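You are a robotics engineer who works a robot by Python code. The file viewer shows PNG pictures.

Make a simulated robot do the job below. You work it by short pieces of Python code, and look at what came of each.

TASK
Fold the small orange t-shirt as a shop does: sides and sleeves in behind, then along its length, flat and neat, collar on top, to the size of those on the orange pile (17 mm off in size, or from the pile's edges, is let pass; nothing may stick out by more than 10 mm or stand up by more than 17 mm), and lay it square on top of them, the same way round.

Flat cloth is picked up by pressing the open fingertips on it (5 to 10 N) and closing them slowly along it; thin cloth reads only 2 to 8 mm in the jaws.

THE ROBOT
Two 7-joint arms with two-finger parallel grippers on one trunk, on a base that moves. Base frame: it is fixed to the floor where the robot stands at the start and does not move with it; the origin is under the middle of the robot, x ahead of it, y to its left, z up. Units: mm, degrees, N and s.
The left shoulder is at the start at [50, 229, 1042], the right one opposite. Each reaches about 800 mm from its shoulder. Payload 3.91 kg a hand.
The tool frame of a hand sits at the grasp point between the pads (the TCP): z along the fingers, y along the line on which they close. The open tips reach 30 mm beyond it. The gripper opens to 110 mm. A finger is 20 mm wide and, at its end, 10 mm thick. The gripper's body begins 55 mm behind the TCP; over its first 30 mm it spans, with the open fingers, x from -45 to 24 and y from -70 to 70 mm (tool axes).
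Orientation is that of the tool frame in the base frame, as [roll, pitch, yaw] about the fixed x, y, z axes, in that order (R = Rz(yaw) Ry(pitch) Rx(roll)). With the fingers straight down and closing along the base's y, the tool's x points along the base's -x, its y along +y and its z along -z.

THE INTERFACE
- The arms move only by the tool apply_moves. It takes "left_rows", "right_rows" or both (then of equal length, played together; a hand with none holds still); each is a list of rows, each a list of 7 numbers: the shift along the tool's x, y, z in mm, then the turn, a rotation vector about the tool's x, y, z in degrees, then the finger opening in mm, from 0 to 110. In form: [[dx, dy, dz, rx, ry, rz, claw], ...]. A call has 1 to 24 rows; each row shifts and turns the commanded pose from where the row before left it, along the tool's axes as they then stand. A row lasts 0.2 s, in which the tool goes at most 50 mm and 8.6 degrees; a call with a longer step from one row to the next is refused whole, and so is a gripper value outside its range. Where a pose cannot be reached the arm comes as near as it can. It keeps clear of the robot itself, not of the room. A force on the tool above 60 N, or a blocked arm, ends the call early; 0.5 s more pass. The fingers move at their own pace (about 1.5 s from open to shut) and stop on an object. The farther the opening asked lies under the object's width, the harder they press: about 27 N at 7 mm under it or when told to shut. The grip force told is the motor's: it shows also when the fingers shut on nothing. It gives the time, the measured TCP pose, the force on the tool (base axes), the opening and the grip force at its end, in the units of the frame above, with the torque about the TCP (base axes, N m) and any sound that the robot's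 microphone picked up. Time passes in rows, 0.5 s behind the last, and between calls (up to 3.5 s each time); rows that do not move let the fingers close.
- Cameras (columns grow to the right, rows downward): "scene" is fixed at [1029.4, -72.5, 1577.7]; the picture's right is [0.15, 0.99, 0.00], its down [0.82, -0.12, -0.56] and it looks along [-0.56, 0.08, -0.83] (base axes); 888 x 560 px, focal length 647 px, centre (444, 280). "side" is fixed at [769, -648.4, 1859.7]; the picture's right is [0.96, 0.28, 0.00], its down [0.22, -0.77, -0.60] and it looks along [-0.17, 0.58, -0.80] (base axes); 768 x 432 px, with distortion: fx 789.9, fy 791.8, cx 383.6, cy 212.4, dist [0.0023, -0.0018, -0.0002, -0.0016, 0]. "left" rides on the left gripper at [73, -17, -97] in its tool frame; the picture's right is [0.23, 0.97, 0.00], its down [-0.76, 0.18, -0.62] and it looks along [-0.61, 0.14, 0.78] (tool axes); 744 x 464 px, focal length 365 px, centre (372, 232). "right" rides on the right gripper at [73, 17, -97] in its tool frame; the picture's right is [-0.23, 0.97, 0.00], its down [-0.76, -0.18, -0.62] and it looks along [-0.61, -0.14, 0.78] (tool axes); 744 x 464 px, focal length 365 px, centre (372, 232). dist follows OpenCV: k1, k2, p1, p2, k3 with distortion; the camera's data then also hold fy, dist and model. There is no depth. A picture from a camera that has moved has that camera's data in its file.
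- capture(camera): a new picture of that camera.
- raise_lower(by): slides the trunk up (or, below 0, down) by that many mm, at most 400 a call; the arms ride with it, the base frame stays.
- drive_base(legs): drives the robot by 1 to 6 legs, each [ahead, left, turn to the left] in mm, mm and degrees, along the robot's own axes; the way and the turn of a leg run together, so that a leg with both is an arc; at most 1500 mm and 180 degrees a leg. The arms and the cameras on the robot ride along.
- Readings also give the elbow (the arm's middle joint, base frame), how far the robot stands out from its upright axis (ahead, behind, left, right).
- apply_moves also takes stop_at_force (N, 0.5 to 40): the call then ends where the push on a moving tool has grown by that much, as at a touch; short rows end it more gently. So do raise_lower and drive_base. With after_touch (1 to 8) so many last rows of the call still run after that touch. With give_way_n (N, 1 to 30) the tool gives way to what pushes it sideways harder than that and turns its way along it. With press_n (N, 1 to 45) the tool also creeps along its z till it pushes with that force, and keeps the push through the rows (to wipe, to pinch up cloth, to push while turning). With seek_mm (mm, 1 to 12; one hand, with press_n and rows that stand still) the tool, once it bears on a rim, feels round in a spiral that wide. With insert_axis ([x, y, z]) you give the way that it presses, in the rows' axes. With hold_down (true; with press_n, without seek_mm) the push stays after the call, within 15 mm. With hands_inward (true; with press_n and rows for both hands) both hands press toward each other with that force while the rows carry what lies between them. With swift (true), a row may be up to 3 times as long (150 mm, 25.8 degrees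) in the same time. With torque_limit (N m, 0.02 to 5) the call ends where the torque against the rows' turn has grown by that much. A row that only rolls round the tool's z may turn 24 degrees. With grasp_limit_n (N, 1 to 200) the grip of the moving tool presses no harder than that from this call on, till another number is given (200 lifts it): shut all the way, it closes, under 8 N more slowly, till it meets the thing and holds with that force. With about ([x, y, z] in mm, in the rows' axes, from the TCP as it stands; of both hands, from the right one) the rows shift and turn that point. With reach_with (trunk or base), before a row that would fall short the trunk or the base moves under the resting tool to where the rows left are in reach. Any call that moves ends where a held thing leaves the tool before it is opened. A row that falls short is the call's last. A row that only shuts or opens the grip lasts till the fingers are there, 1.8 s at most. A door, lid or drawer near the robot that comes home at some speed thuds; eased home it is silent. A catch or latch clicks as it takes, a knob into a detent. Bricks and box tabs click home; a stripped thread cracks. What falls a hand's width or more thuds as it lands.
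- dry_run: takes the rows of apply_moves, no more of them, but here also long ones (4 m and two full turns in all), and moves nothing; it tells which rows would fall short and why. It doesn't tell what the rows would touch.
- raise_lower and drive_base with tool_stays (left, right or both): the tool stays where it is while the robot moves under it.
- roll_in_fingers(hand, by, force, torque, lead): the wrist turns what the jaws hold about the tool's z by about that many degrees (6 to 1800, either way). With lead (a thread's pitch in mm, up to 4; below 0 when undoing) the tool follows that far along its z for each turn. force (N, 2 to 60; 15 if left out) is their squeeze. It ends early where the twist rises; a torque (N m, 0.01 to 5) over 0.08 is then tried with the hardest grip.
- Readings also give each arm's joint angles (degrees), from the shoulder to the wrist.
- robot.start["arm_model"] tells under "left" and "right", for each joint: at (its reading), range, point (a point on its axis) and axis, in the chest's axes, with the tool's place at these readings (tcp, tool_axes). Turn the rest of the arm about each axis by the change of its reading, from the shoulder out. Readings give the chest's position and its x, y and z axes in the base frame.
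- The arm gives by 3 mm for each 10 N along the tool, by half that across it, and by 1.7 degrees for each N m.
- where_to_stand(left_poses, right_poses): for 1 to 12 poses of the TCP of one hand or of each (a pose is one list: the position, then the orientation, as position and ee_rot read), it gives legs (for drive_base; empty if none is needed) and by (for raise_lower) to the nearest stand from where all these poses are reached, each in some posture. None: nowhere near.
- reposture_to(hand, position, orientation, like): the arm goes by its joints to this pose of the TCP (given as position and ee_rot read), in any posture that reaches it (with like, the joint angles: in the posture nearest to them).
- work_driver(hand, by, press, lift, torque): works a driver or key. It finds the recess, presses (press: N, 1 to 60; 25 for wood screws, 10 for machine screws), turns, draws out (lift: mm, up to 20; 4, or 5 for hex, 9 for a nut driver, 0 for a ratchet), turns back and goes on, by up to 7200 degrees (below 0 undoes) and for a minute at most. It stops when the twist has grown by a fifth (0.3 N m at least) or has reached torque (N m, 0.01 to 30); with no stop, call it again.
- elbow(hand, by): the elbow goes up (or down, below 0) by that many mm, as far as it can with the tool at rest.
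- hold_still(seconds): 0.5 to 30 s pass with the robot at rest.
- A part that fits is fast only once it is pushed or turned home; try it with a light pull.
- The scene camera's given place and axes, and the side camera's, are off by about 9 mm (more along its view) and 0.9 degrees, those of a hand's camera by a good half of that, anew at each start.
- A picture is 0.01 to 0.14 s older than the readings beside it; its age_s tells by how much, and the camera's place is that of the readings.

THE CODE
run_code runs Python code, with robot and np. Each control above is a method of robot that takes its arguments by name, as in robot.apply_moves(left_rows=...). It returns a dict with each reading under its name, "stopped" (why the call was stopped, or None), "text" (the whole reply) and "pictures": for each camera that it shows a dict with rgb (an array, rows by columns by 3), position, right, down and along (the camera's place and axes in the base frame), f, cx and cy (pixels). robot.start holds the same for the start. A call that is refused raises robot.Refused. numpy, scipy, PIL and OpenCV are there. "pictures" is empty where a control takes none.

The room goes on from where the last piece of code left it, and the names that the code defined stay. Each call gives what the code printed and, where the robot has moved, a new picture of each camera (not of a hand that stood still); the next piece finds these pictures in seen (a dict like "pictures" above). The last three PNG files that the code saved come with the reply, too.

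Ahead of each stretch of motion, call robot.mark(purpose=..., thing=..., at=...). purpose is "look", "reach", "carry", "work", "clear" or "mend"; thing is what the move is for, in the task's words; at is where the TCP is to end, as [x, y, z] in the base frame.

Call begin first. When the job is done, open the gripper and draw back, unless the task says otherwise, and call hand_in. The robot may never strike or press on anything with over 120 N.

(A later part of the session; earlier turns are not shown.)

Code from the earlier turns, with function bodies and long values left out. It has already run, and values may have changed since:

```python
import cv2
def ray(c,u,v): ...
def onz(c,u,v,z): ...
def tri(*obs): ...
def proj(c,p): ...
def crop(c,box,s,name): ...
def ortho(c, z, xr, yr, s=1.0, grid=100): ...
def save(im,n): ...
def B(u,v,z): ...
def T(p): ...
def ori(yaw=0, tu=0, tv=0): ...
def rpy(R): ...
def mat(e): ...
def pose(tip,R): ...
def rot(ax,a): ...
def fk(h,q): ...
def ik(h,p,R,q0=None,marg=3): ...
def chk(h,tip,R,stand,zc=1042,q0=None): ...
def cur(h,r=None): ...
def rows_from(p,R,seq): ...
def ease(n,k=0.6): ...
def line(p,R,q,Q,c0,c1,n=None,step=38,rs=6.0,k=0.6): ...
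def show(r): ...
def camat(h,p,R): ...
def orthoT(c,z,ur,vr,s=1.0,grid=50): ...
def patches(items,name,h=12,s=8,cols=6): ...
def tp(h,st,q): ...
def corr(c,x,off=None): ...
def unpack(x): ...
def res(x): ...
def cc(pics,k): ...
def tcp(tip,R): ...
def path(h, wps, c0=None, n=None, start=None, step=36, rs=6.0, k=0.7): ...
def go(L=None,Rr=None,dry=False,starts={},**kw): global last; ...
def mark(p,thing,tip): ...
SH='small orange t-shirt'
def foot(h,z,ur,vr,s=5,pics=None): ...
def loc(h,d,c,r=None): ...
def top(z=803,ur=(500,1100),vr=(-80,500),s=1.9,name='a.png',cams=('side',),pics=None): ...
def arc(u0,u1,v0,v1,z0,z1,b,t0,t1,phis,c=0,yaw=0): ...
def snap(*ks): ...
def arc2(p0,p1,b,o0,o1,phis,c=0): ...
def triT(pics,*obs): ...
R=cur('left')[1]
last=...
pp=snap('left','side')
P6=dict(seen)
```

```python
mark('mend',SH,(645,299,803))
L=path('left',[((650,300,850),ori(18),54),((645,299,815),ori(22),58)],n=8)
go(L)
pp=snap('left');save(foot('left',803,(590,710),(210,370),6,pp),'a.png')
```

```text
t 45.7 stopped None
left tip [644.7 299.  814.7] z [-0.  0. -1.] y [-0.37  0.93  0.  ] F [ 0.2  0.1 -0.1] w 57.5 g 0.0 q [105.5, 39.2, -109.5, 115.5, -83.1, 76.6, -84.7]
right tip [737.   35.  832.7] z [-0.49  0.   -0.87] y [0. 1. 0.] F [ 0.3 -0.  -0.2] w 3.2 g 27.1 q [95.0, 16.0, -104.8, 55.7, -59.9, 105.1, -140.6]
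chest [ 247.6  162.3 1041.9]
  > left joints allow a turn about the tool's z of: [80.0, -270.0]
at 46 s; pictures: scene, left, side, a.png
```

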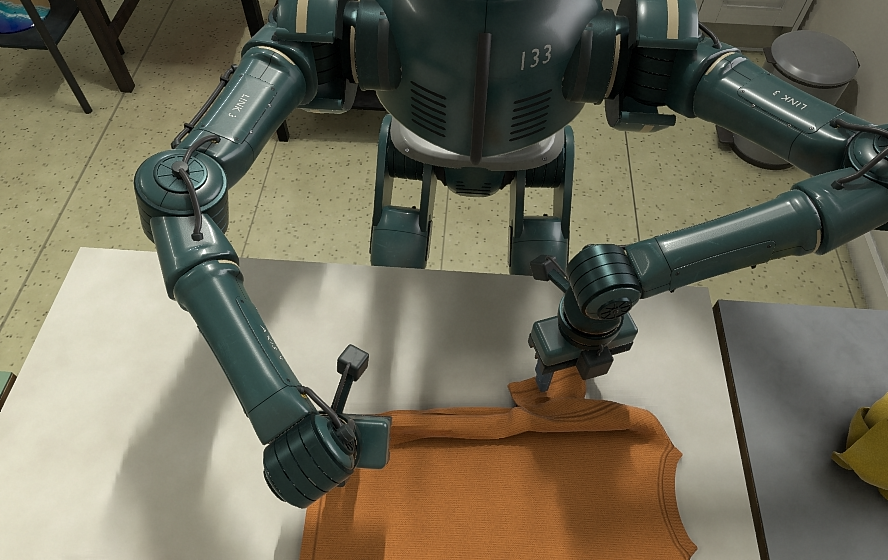

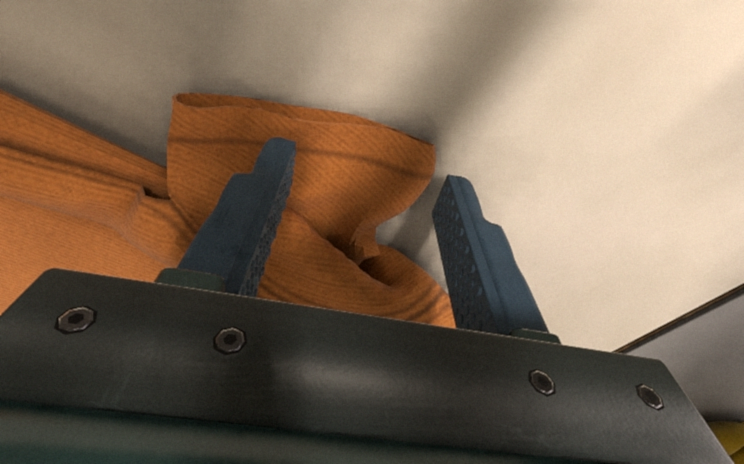

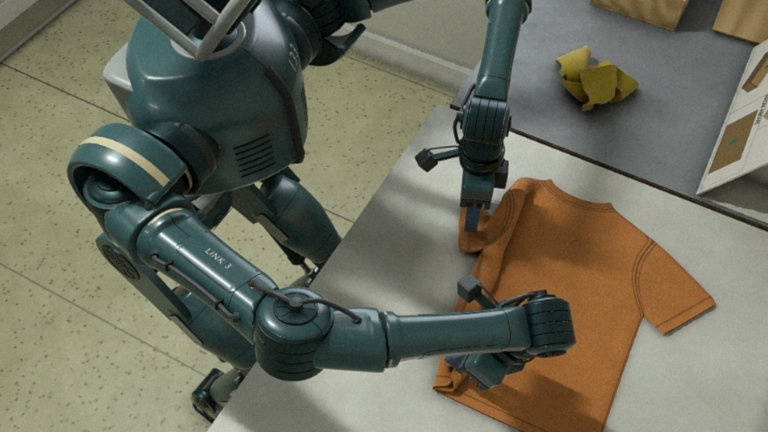

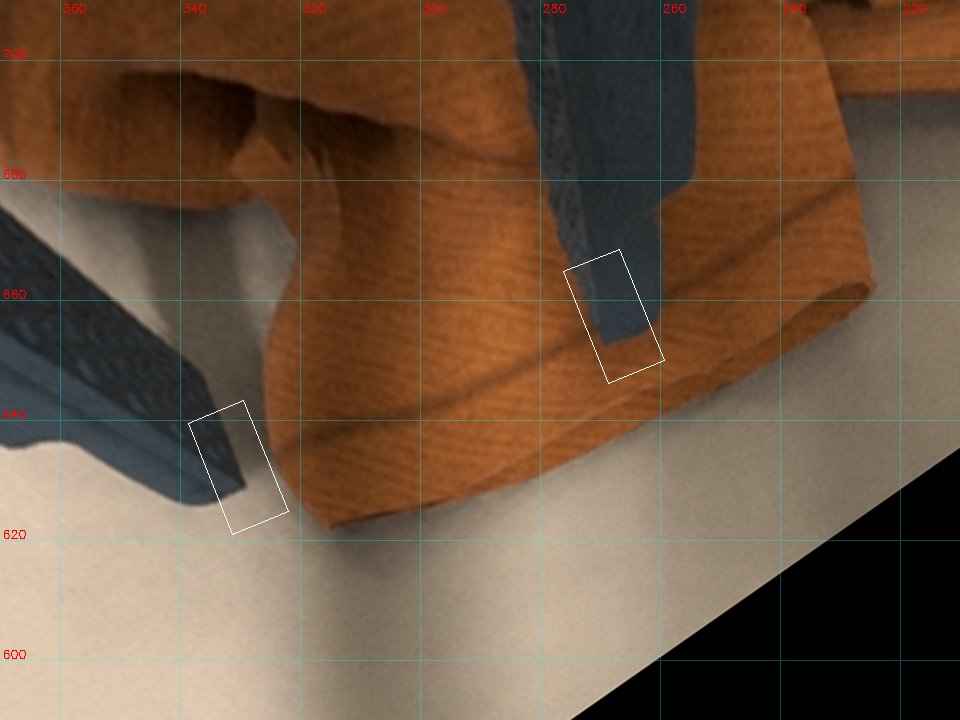

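```python
P7=dict(seen)
im=seen['left']['rgb'][200:300,310:440].astype(float)
im=np.clip((im/255)**0.7*255*1.1,0,255).astype(np.uint8)
save(cv2.resize(im,None,fx=9,fy=9,interpolation=cv2.INTER_CUBIC),'a.png')
```

```text
at 46 s; pictures: a.png
```

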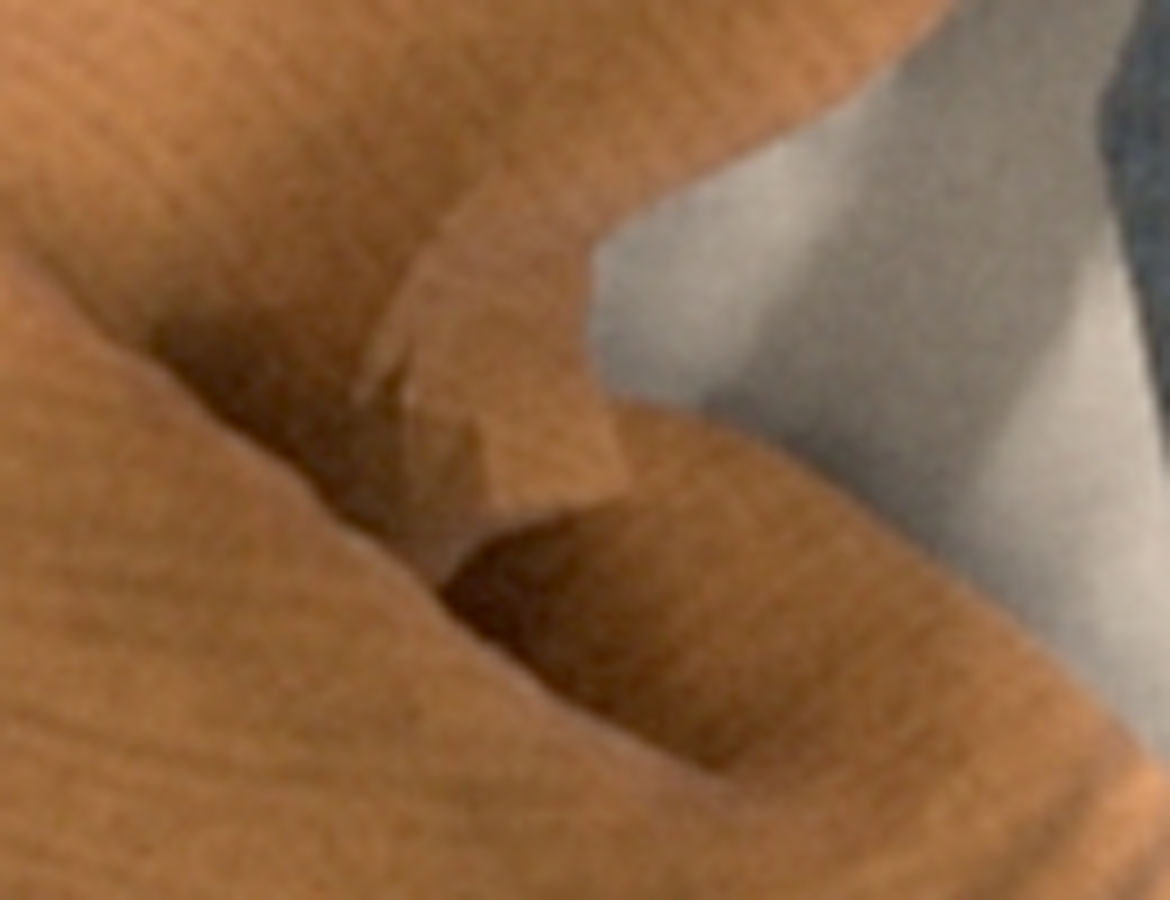

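```python
mark('mend',SH,(646,300,803))
last=robot.apply_moves(left_rows=[loc('left',(1,1,-7),58)]+[[0,0,0,0,0,0,58]]*4,press_n=5);show(last)
ws=[52,46,40,34,28,22,16,10,0]
last=robot.apply_moves(left_rows=[[0,0,0,0,0,0,w] for w in ws],press_n=5);show(last)
pp=snap('left');crop(pp['left'],(250,70,490,280),5,'a.png')
```

```text
t 46.9 stopped None
left tip [646.2 299.8 803.3] z [ 0. -0. -1.] y [-0.37  0.93 -0.  ] F [-0.4  0.6  4.7] w 57.5 g 0.0 q [104.1, 39.2, -110.1, 115.2, -84.7, 75.4, -84.7]
right tip [736.8  35.2 832.8] z [-0.49  0.   -0.87] y [0. 1. 0.] F [ 0.3 -0.1 -0.2] w 3.2 g 27.5 q [95.0, 16.0, -104.8, 55.7, -59.9, 105.1, -140.6]
chest [ 247.3  162.3 1042. ]
  > left joints allow a turn about the tool's z of: [80.0, -270.0]
t 51.3 stopped None
left tip [646.5 300.4 803.5] z [ 0.01  0.   -1.  ] y [-0.38  0.93 -0.  ] F [1.6 1.3 4.9] w 3.9 g 27.1 q [104.1, 39.4, -110.0, 115.4, -85.1, 75.5, -84.0]
right tip [736.8  35.1 832.9] z [-0.49  0.   -0.87] y [0. 1. 0.] F [ 0.4 -0.2 -0.3] w 3.2 g 26.9 q [95.0, 16.0, -104.8, 55.7, -59.9, 105.1, -140.6]
chest [ 247.5  162.3 1041.9]
  > left joints allow a turn about the tool's z of: [80.0, -270.0]
at 51 s; pictures: scene, left, side, a.png
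```

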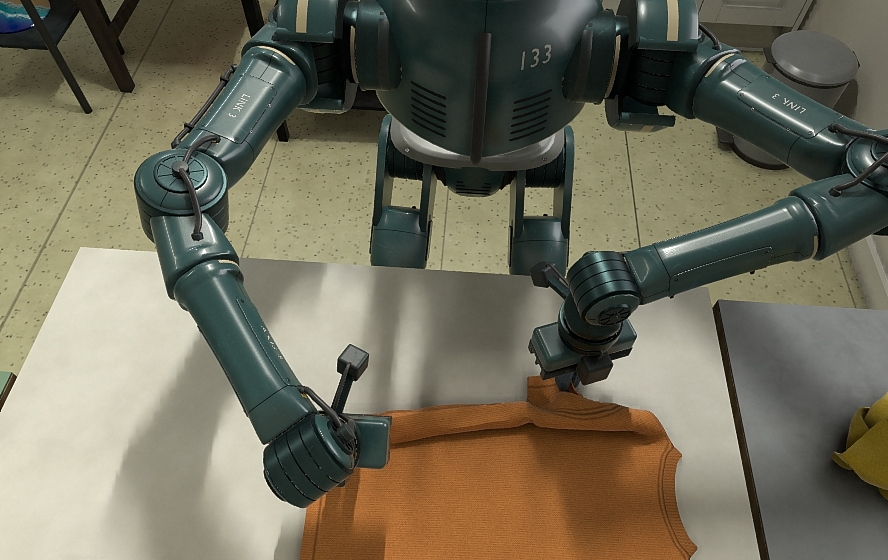

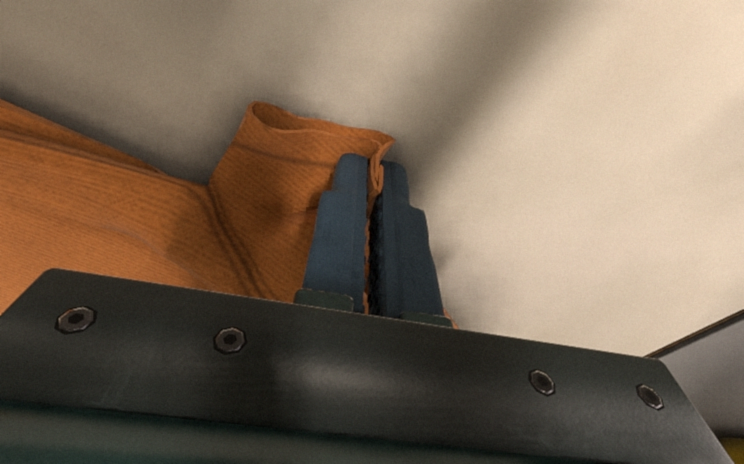

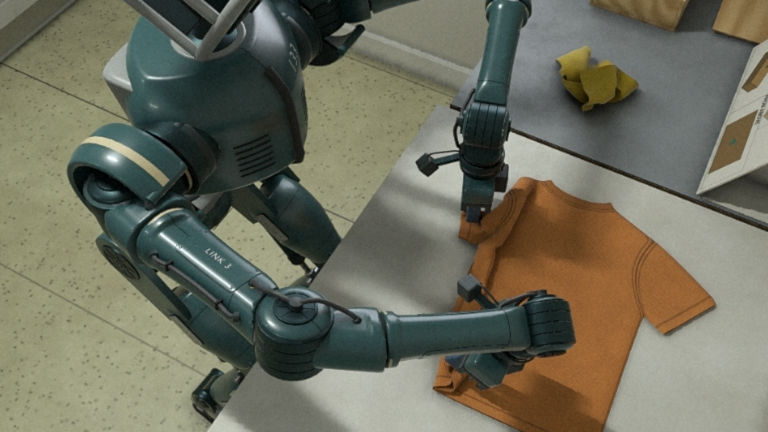

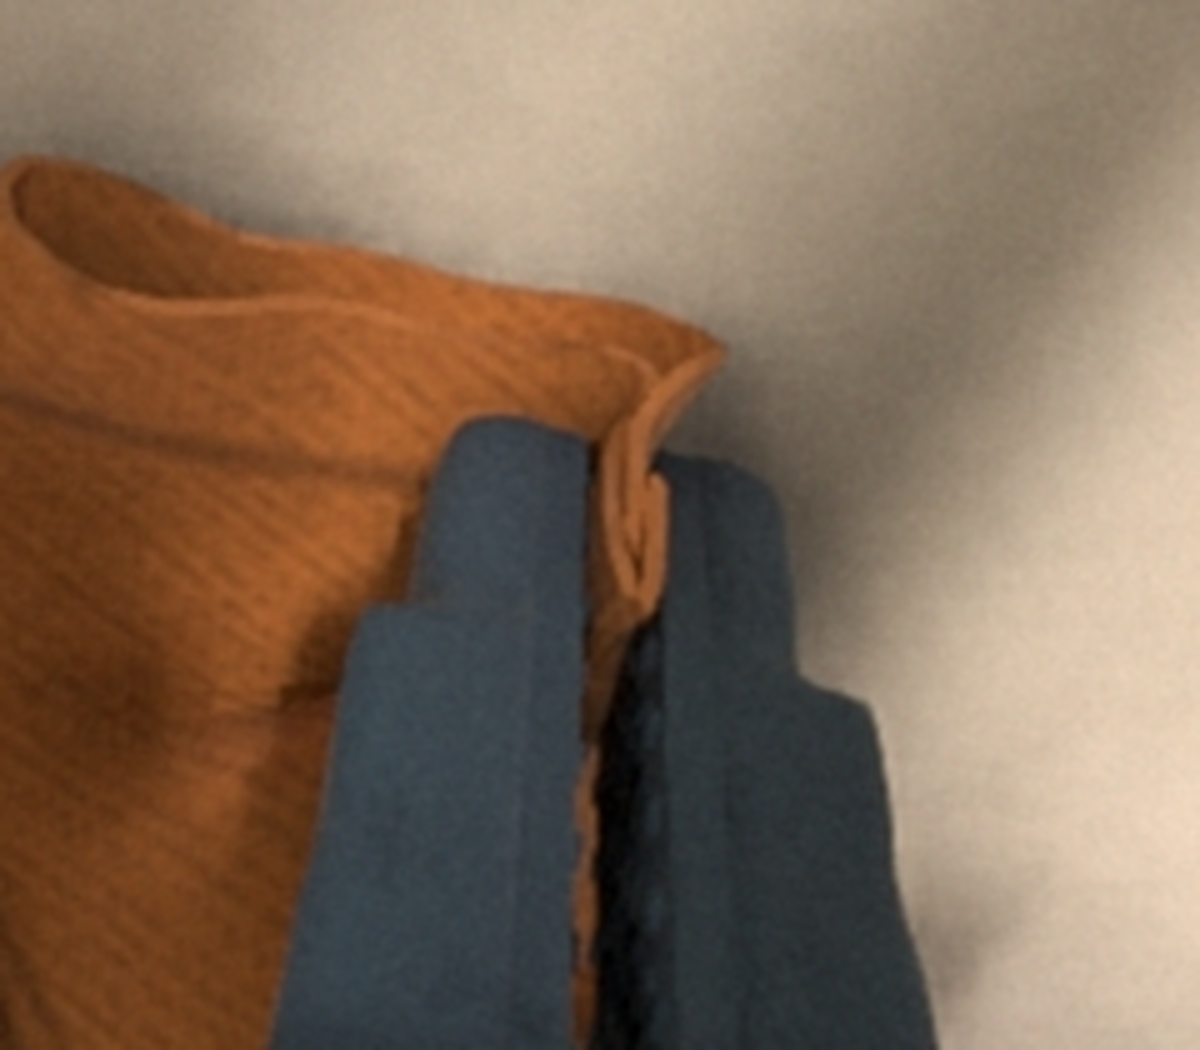

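```python
mark('mend',SH,(585,325,814))
n=14
L=path('left',[((636,304,810),ori(18),0),((585,325,814),ori(0),0)],n=n,c0=0,k=0.3)
Rr=path('right',[((700,36,836),ori(0,-16),0),((655,36,812),ori(0,0),0)],n=n,c0=0,k=0.3)
go(L,Rr,stop_at_force=26)
pp=snap('side','scene');top(pics=pp,ur=(480,1080),vr=(-60,480),s=2)
```

```text
t 56.5 stopped None
left tip [591.7 324.8 808.7] z [ 0.01 -0.   -1.  ] y [ 0.  1. -0.] F [16.7 -2.3 -8.9] w 3.7 g 27.1 q [105.4, 48.0, -109.7, 129.3, -88.0, 77.1, -100.8]
right tip [654.7  36.3 811.6] z [-0. -0. -1.] y [-0.  1. -0.] F [-0.   0.5  0. ] w 3.2 g 27.3 q [103.8, 37.0, -108.1, 112.8, -83.4, 77.0, -106.9]
chest [ 249.2  162.3 1042.1]
  > left joints allow a turn about the tool's z of: [70.0, -270.0]
  > right joints allow a turn about the tool's z of: [280.0, -60.0]
at 56 s; pictures: scene, right, left, side, a.png
```

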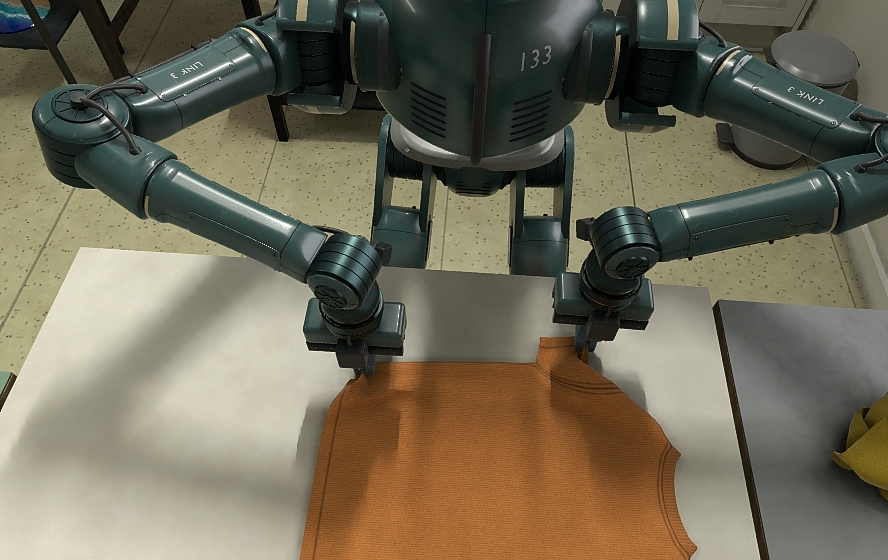

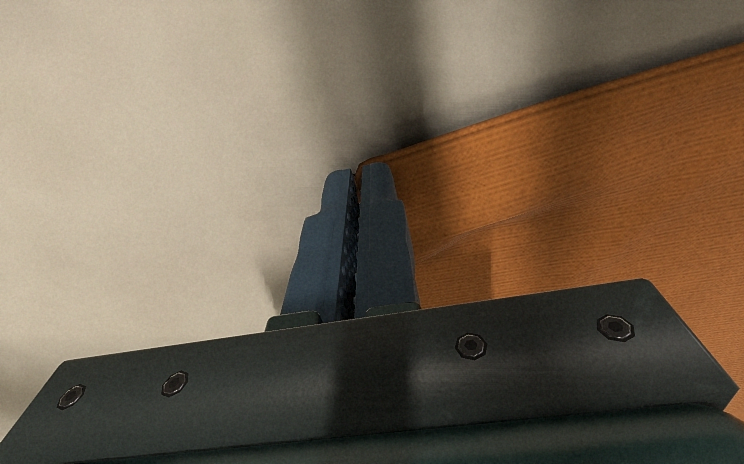

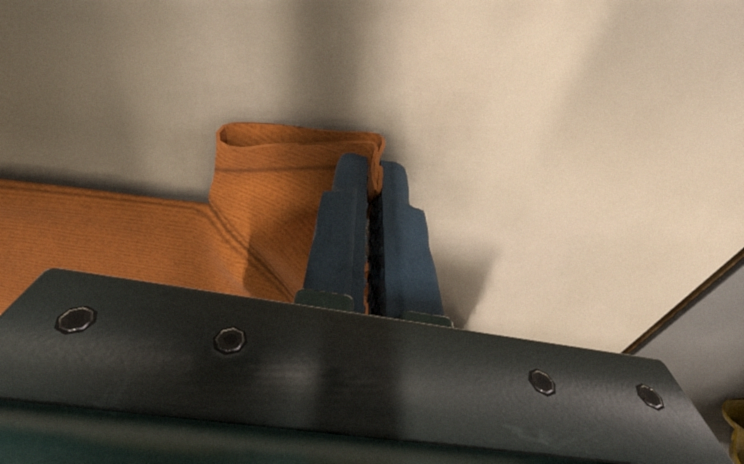

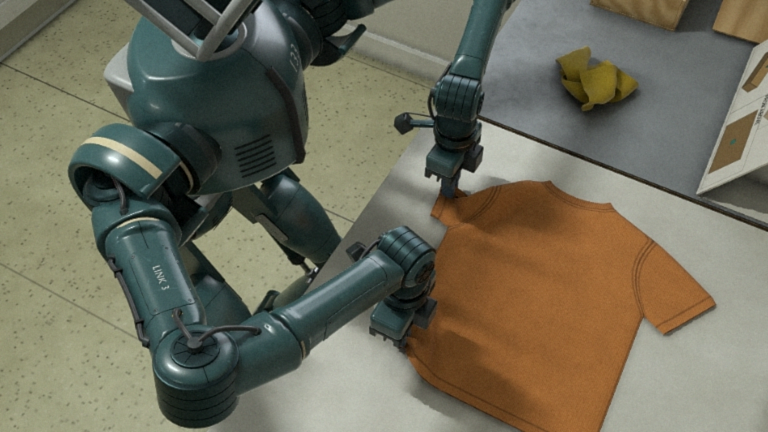

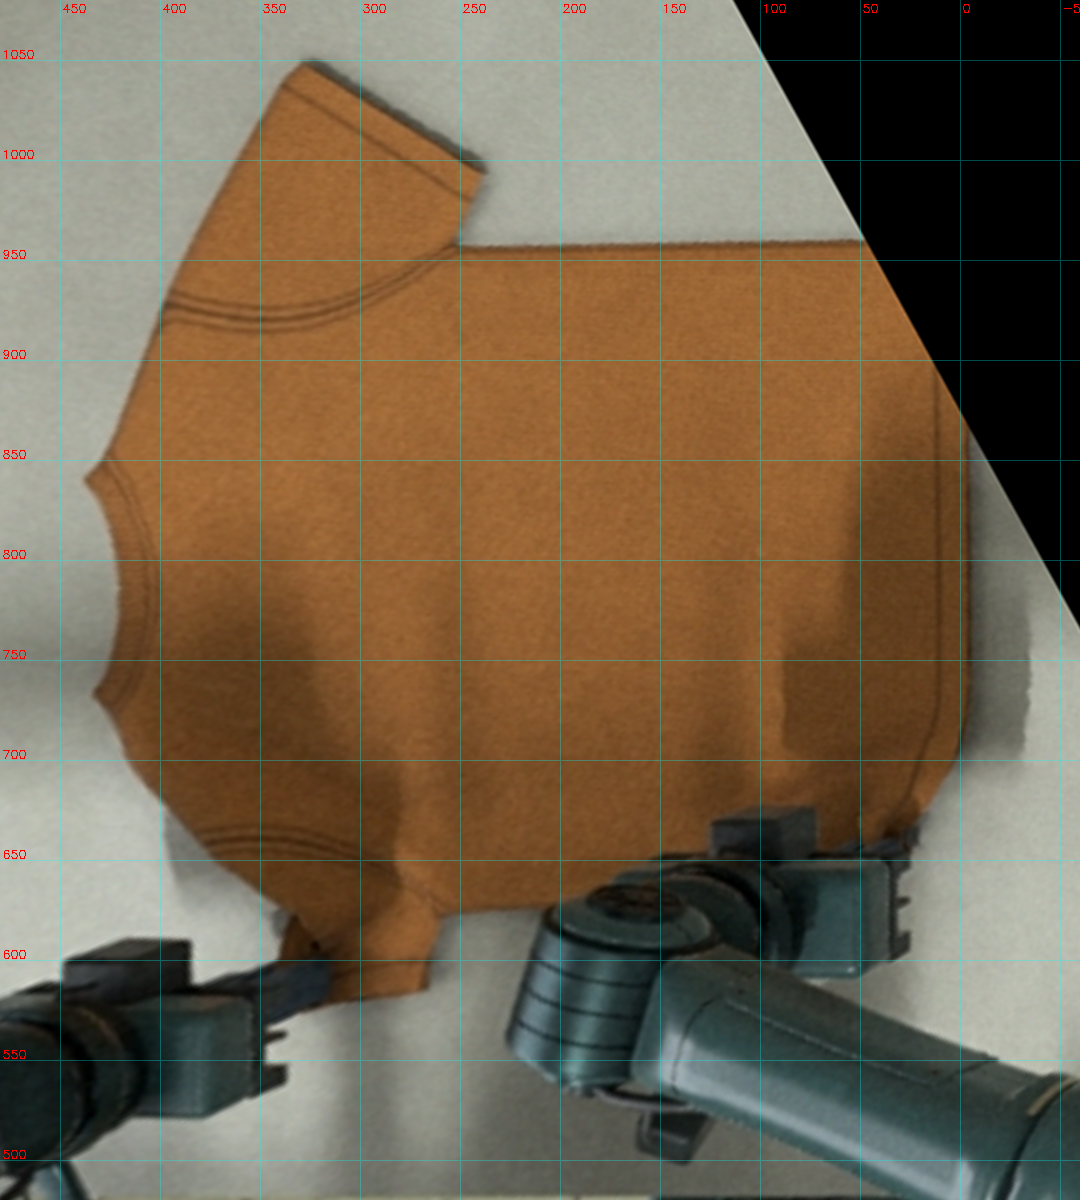

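```python
mark('mend',SH,(440,325,812))
last=robot.drive_base(legs=[[-152,0,0]],stop_at_force=12);show(last)
pp=snap('side','scene');top(pics=pp,ur=(400,1000),vr=(-60,480),s=2)
```

```text
t 60.1 stopped None
left tip [434.8 324.2 811.7] z [-0.  0. -1.] y [0.01 1.   0.  ] F [ 0.4 -0.5  0.1] w 3.7 g 27.0 q [105.7, 48.1, -109.5, 129.8, -86.6, 77.6, -100.8]
right tip [503.   34.7 812.1] z [-0. -0. -1.] y [ 0.  1. -0.] F [ 0.4  0.7 -0.4] w 3.2 g 27.3 q [103.8, 37.0, -108.1, 112.8, -83.4, 77.0, -106.9]
chest [  97.4  162.7 1042.2]
at 60 s; pictures: scene, right, left, side, a.png
```

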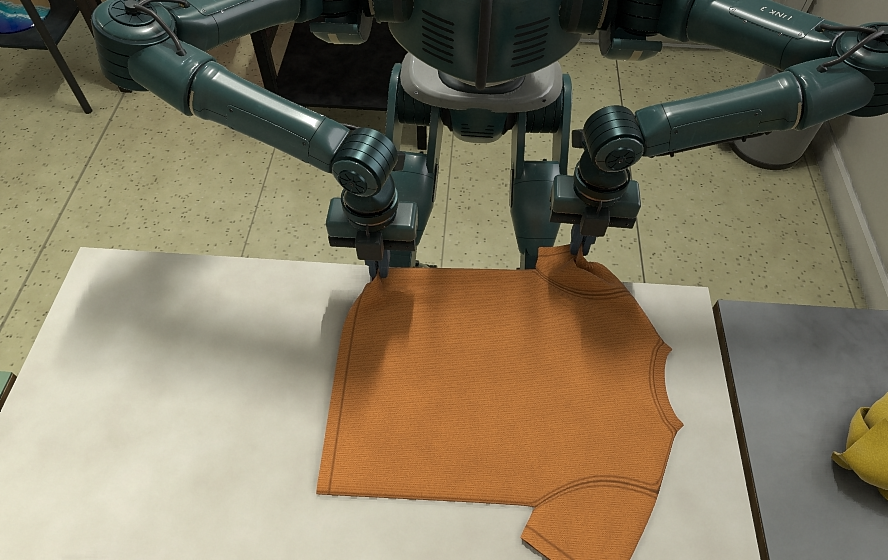

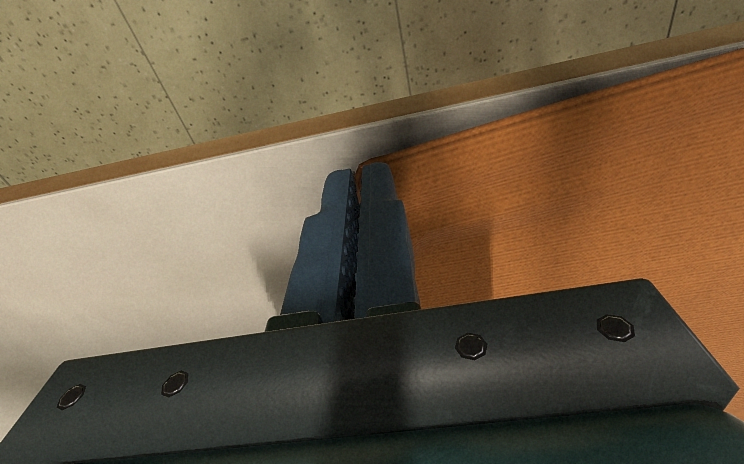

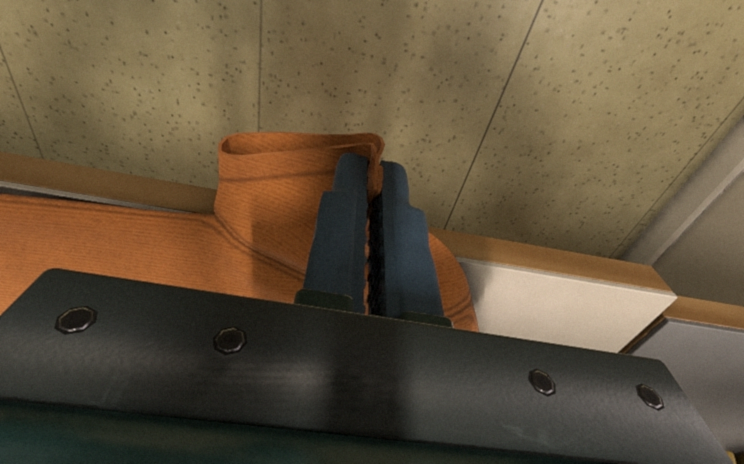

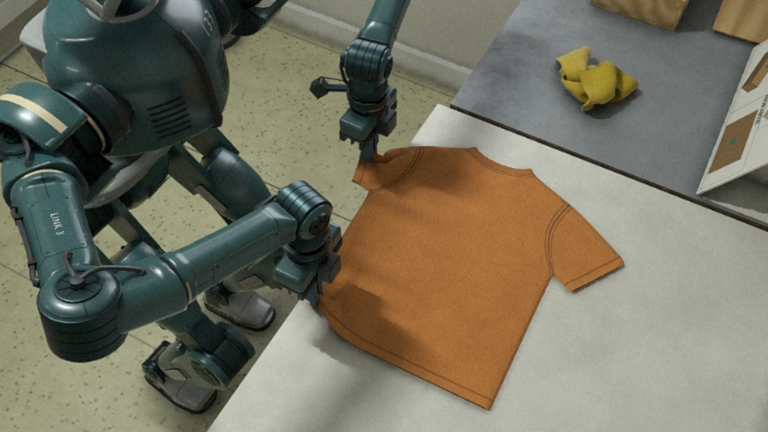

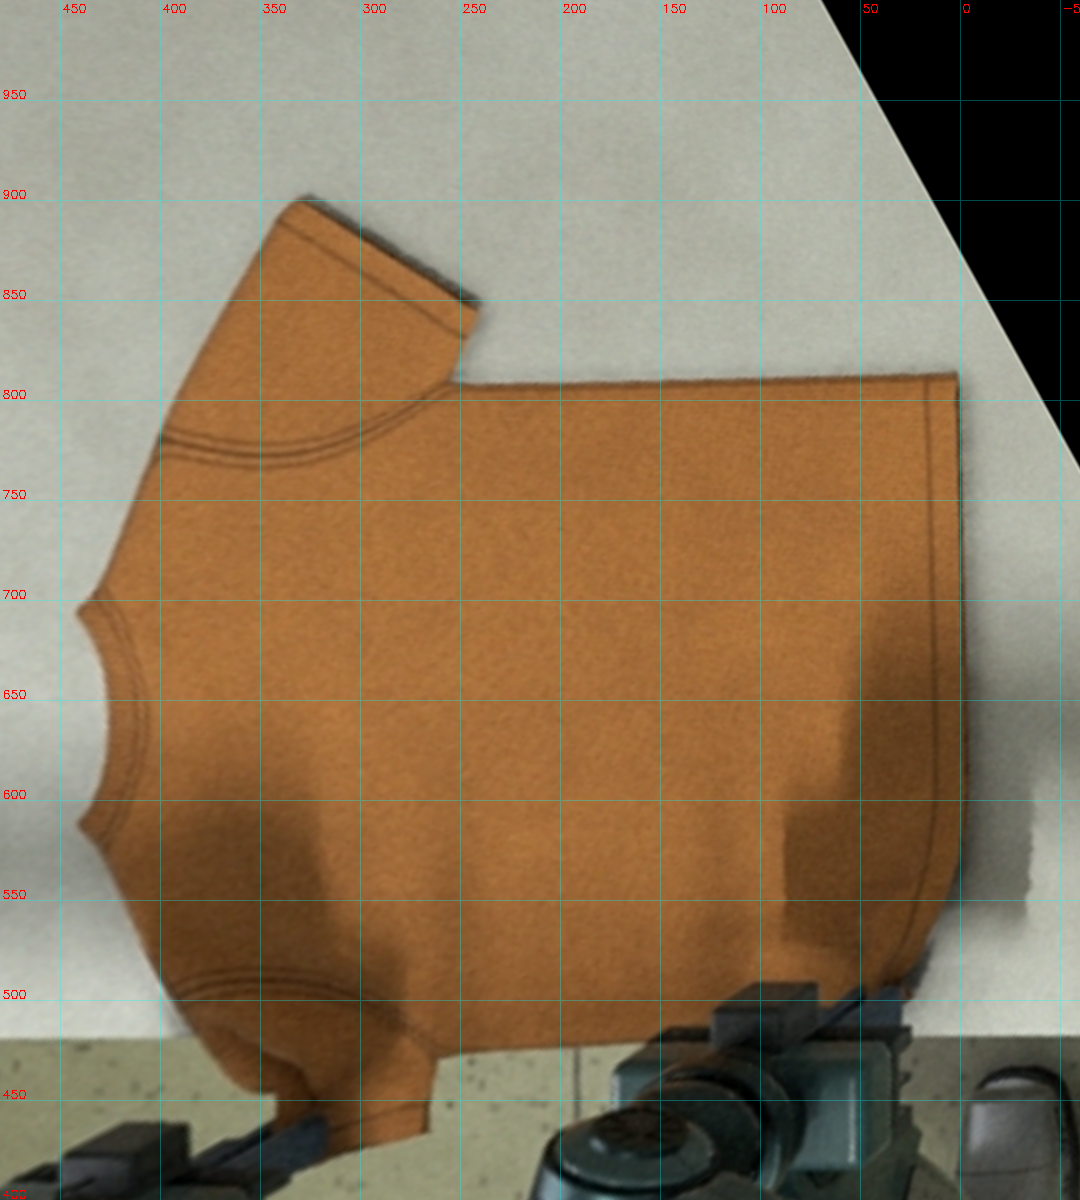

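```python
ph=152*ease(17,0.5)
L=arc2((435,324,812),(660,324,816),112,(0,0,0),(0,-24,0),ph)
Rr=arc2((503,35,812),(600,35,814),50,(0,0,0),(0,-40,0),ph)
mark('work',SH,(647,324,868))
go(L,Rr)
pp=snap('side','scene');top(pics=pp,ur=(450,930),vr=(-60,480),s=2);top(pics=pp,cams=('scene',),name='b.png',ur=(450,930),vr=(-60,480),s=2)
```

```text
t 64.6 stopped None
left tip [646.7 323.6 867.2] z [-0.34  0.   -0.94] y [0. 1. 0.] F [ 0.1 -0.5  0.2] w 3.7 g 27.4 q [98.6, 14.9, -104.5, 44.9, -65.7, 105.1, -150.1]
right tip [595.   35.6 836.4] z [-0.56 -0.   -0.83] y [-0.  1. -0.] F [0.5 0.5 0. ] w 3.2 g 27.1 q [93.0, 10.5, -104.3, 44.0, -59.6, 111.2, -145.6]
chest [  97.3  162.7 1042.1]
  > left joints allow a turn about the tool's z of: [20.0, -330.0]
  > right joints allow a turn about the tool's z of: [330.0, -20.0]
at 65 s; pictures: scene, right, left, side, a.png, b.png
```

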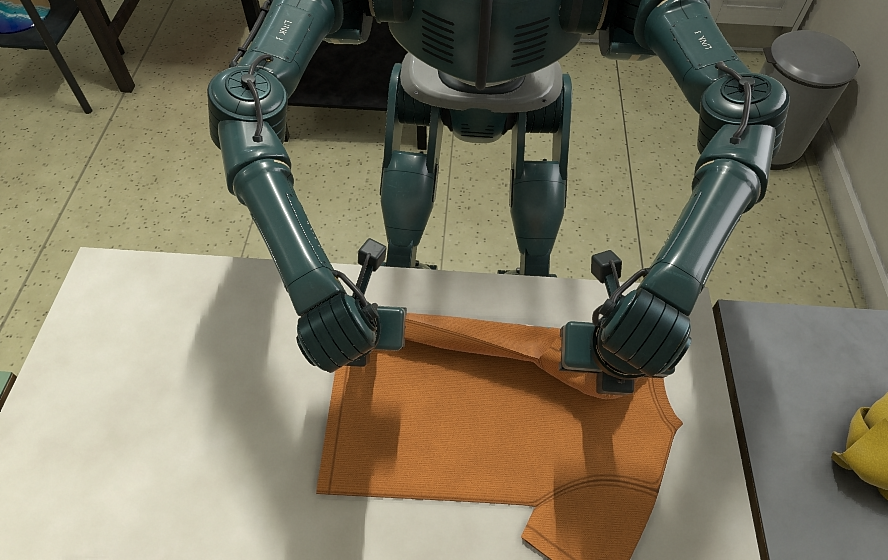

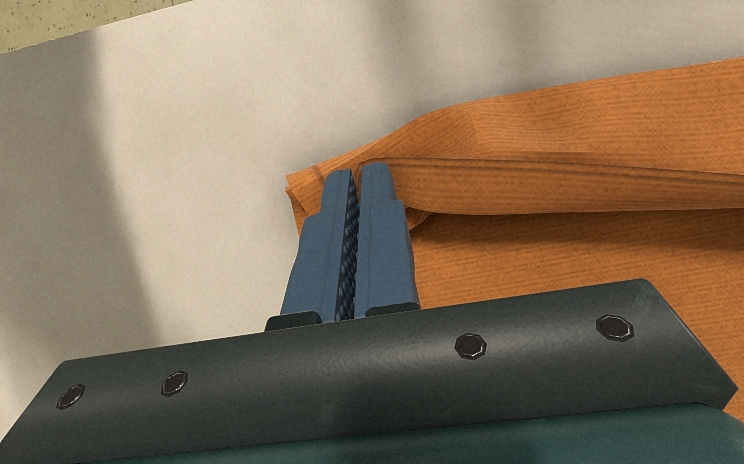

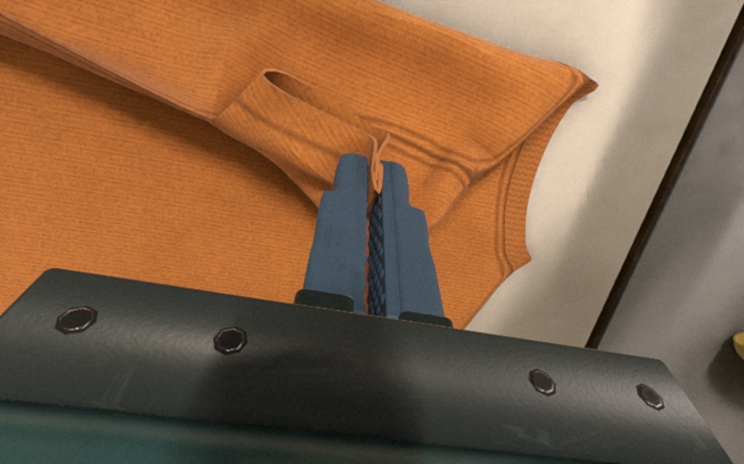

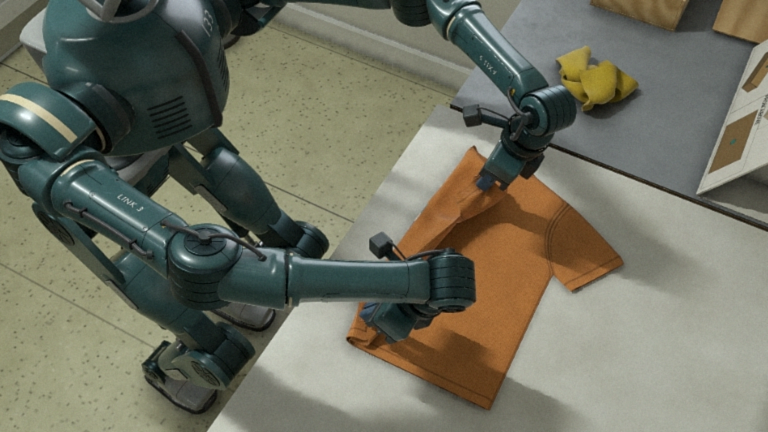

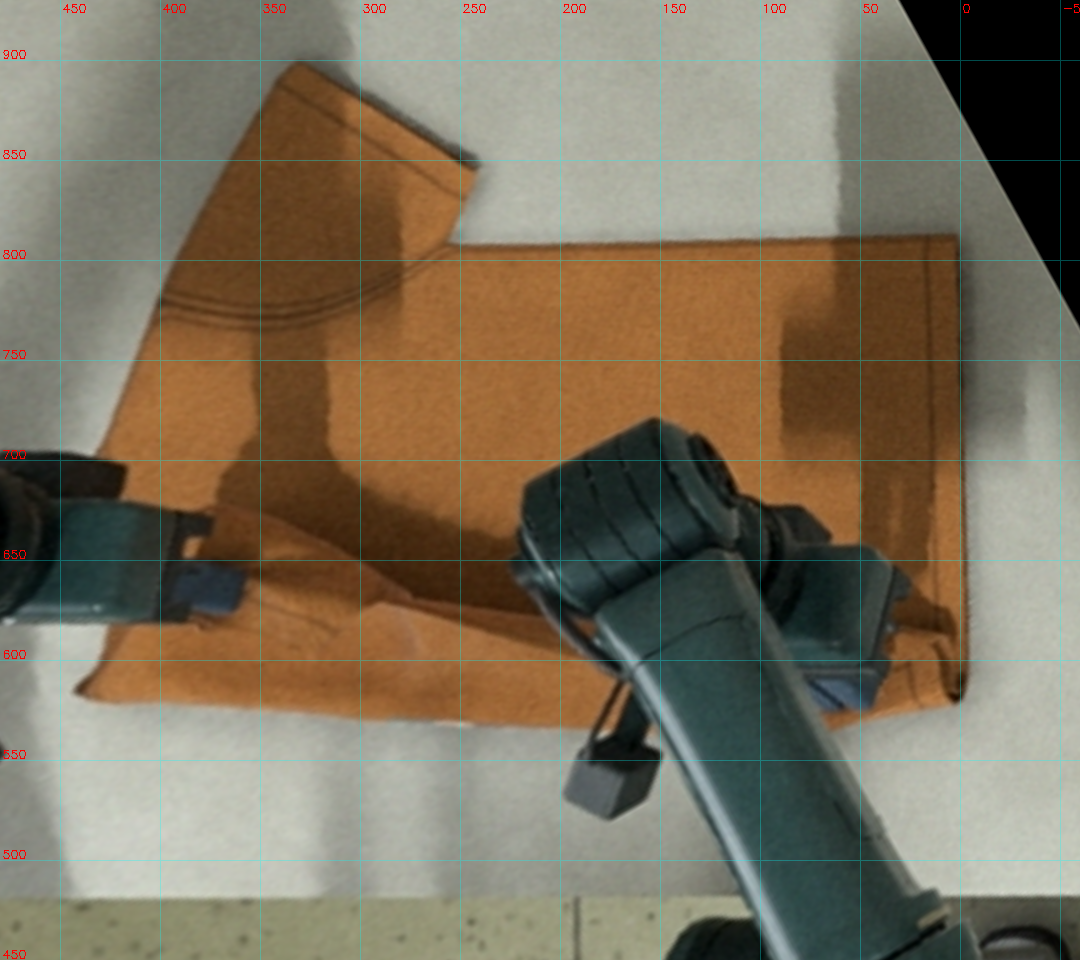

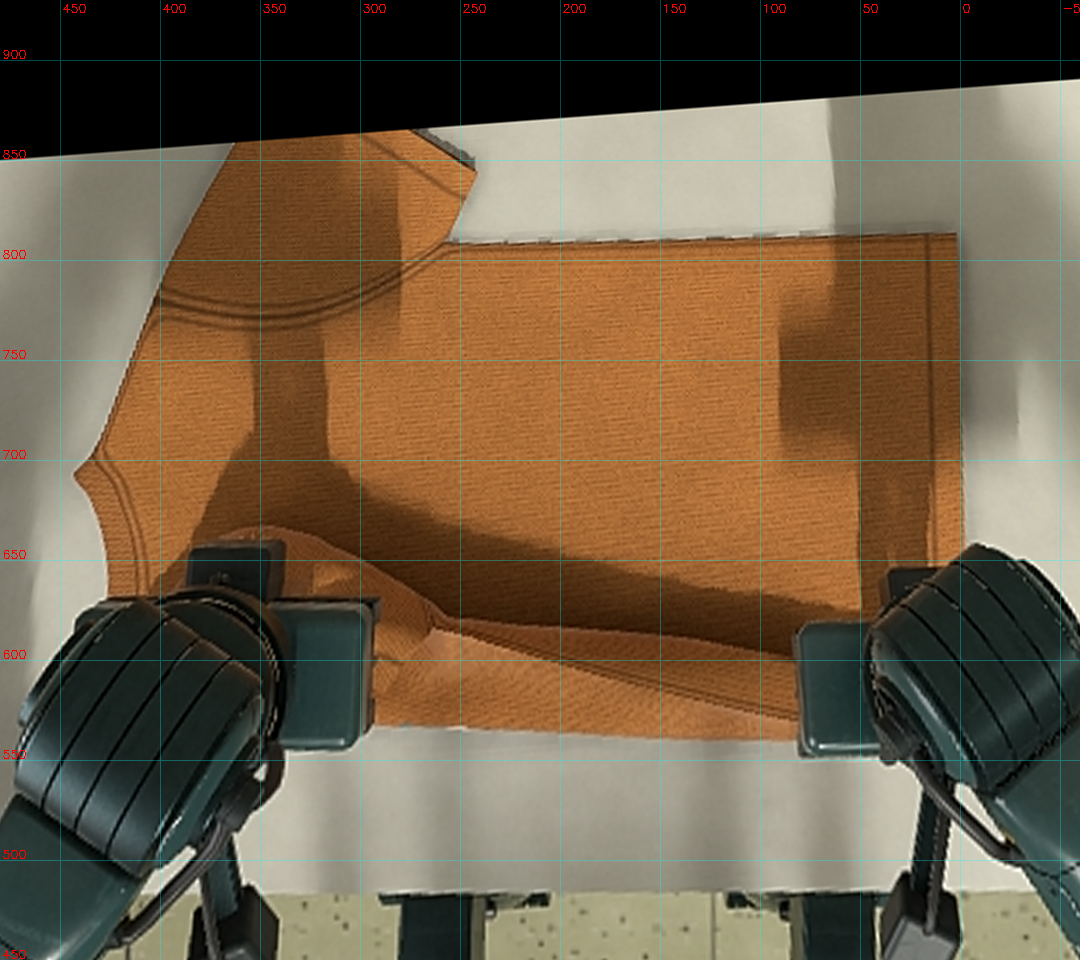

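```python
mark('work',SH,(620,326,842))
n=6
L=path('left',[((620,326,842),ori(0,-32),0)],n=n,c0=0)
Rr=path('right',[((582,33,826),ori(0,-40),0)],n=n,c0=0)
go(L,Rr)
pp=snap('side','scene');top(pics=pp,ur=(450,930),vr=(-60,480),s=2);top(pics=pp,cams=('scene',),name='b.png',ur=(450,930),vr=(-60,480),s=2)
```

```text
t 66.3 stopped None
left tip [620.1 325.7 842.6] z [-0.53 -0.   -0.85] y [-0.  1. -0.] F [-0.1 -0.7  0.4] w 3.7 g 27.0 q [93.2, 11.2, -104.8, 36.4, -62.8, 113.3, -153.3]
right tip [582.3  32.5 826.7] z [-0.64  0.   -0.77] y [0. 1. 0.] F [0.6 0.4 0. ] w 3.2 g 26.9 q [90.2, 9.2, -104.3, 40.0, -58.0, 115.3, -147.1]
chest [  97.3  162.6 1042.1]
  > left joints allow a turn about the tool's z of: [20.0, -330.0]
  > right joints allow a turn about the tool's z of: [330.0, -20.0]
at 66 s; pictures: scene, right, left, side, a.png, b.png
```

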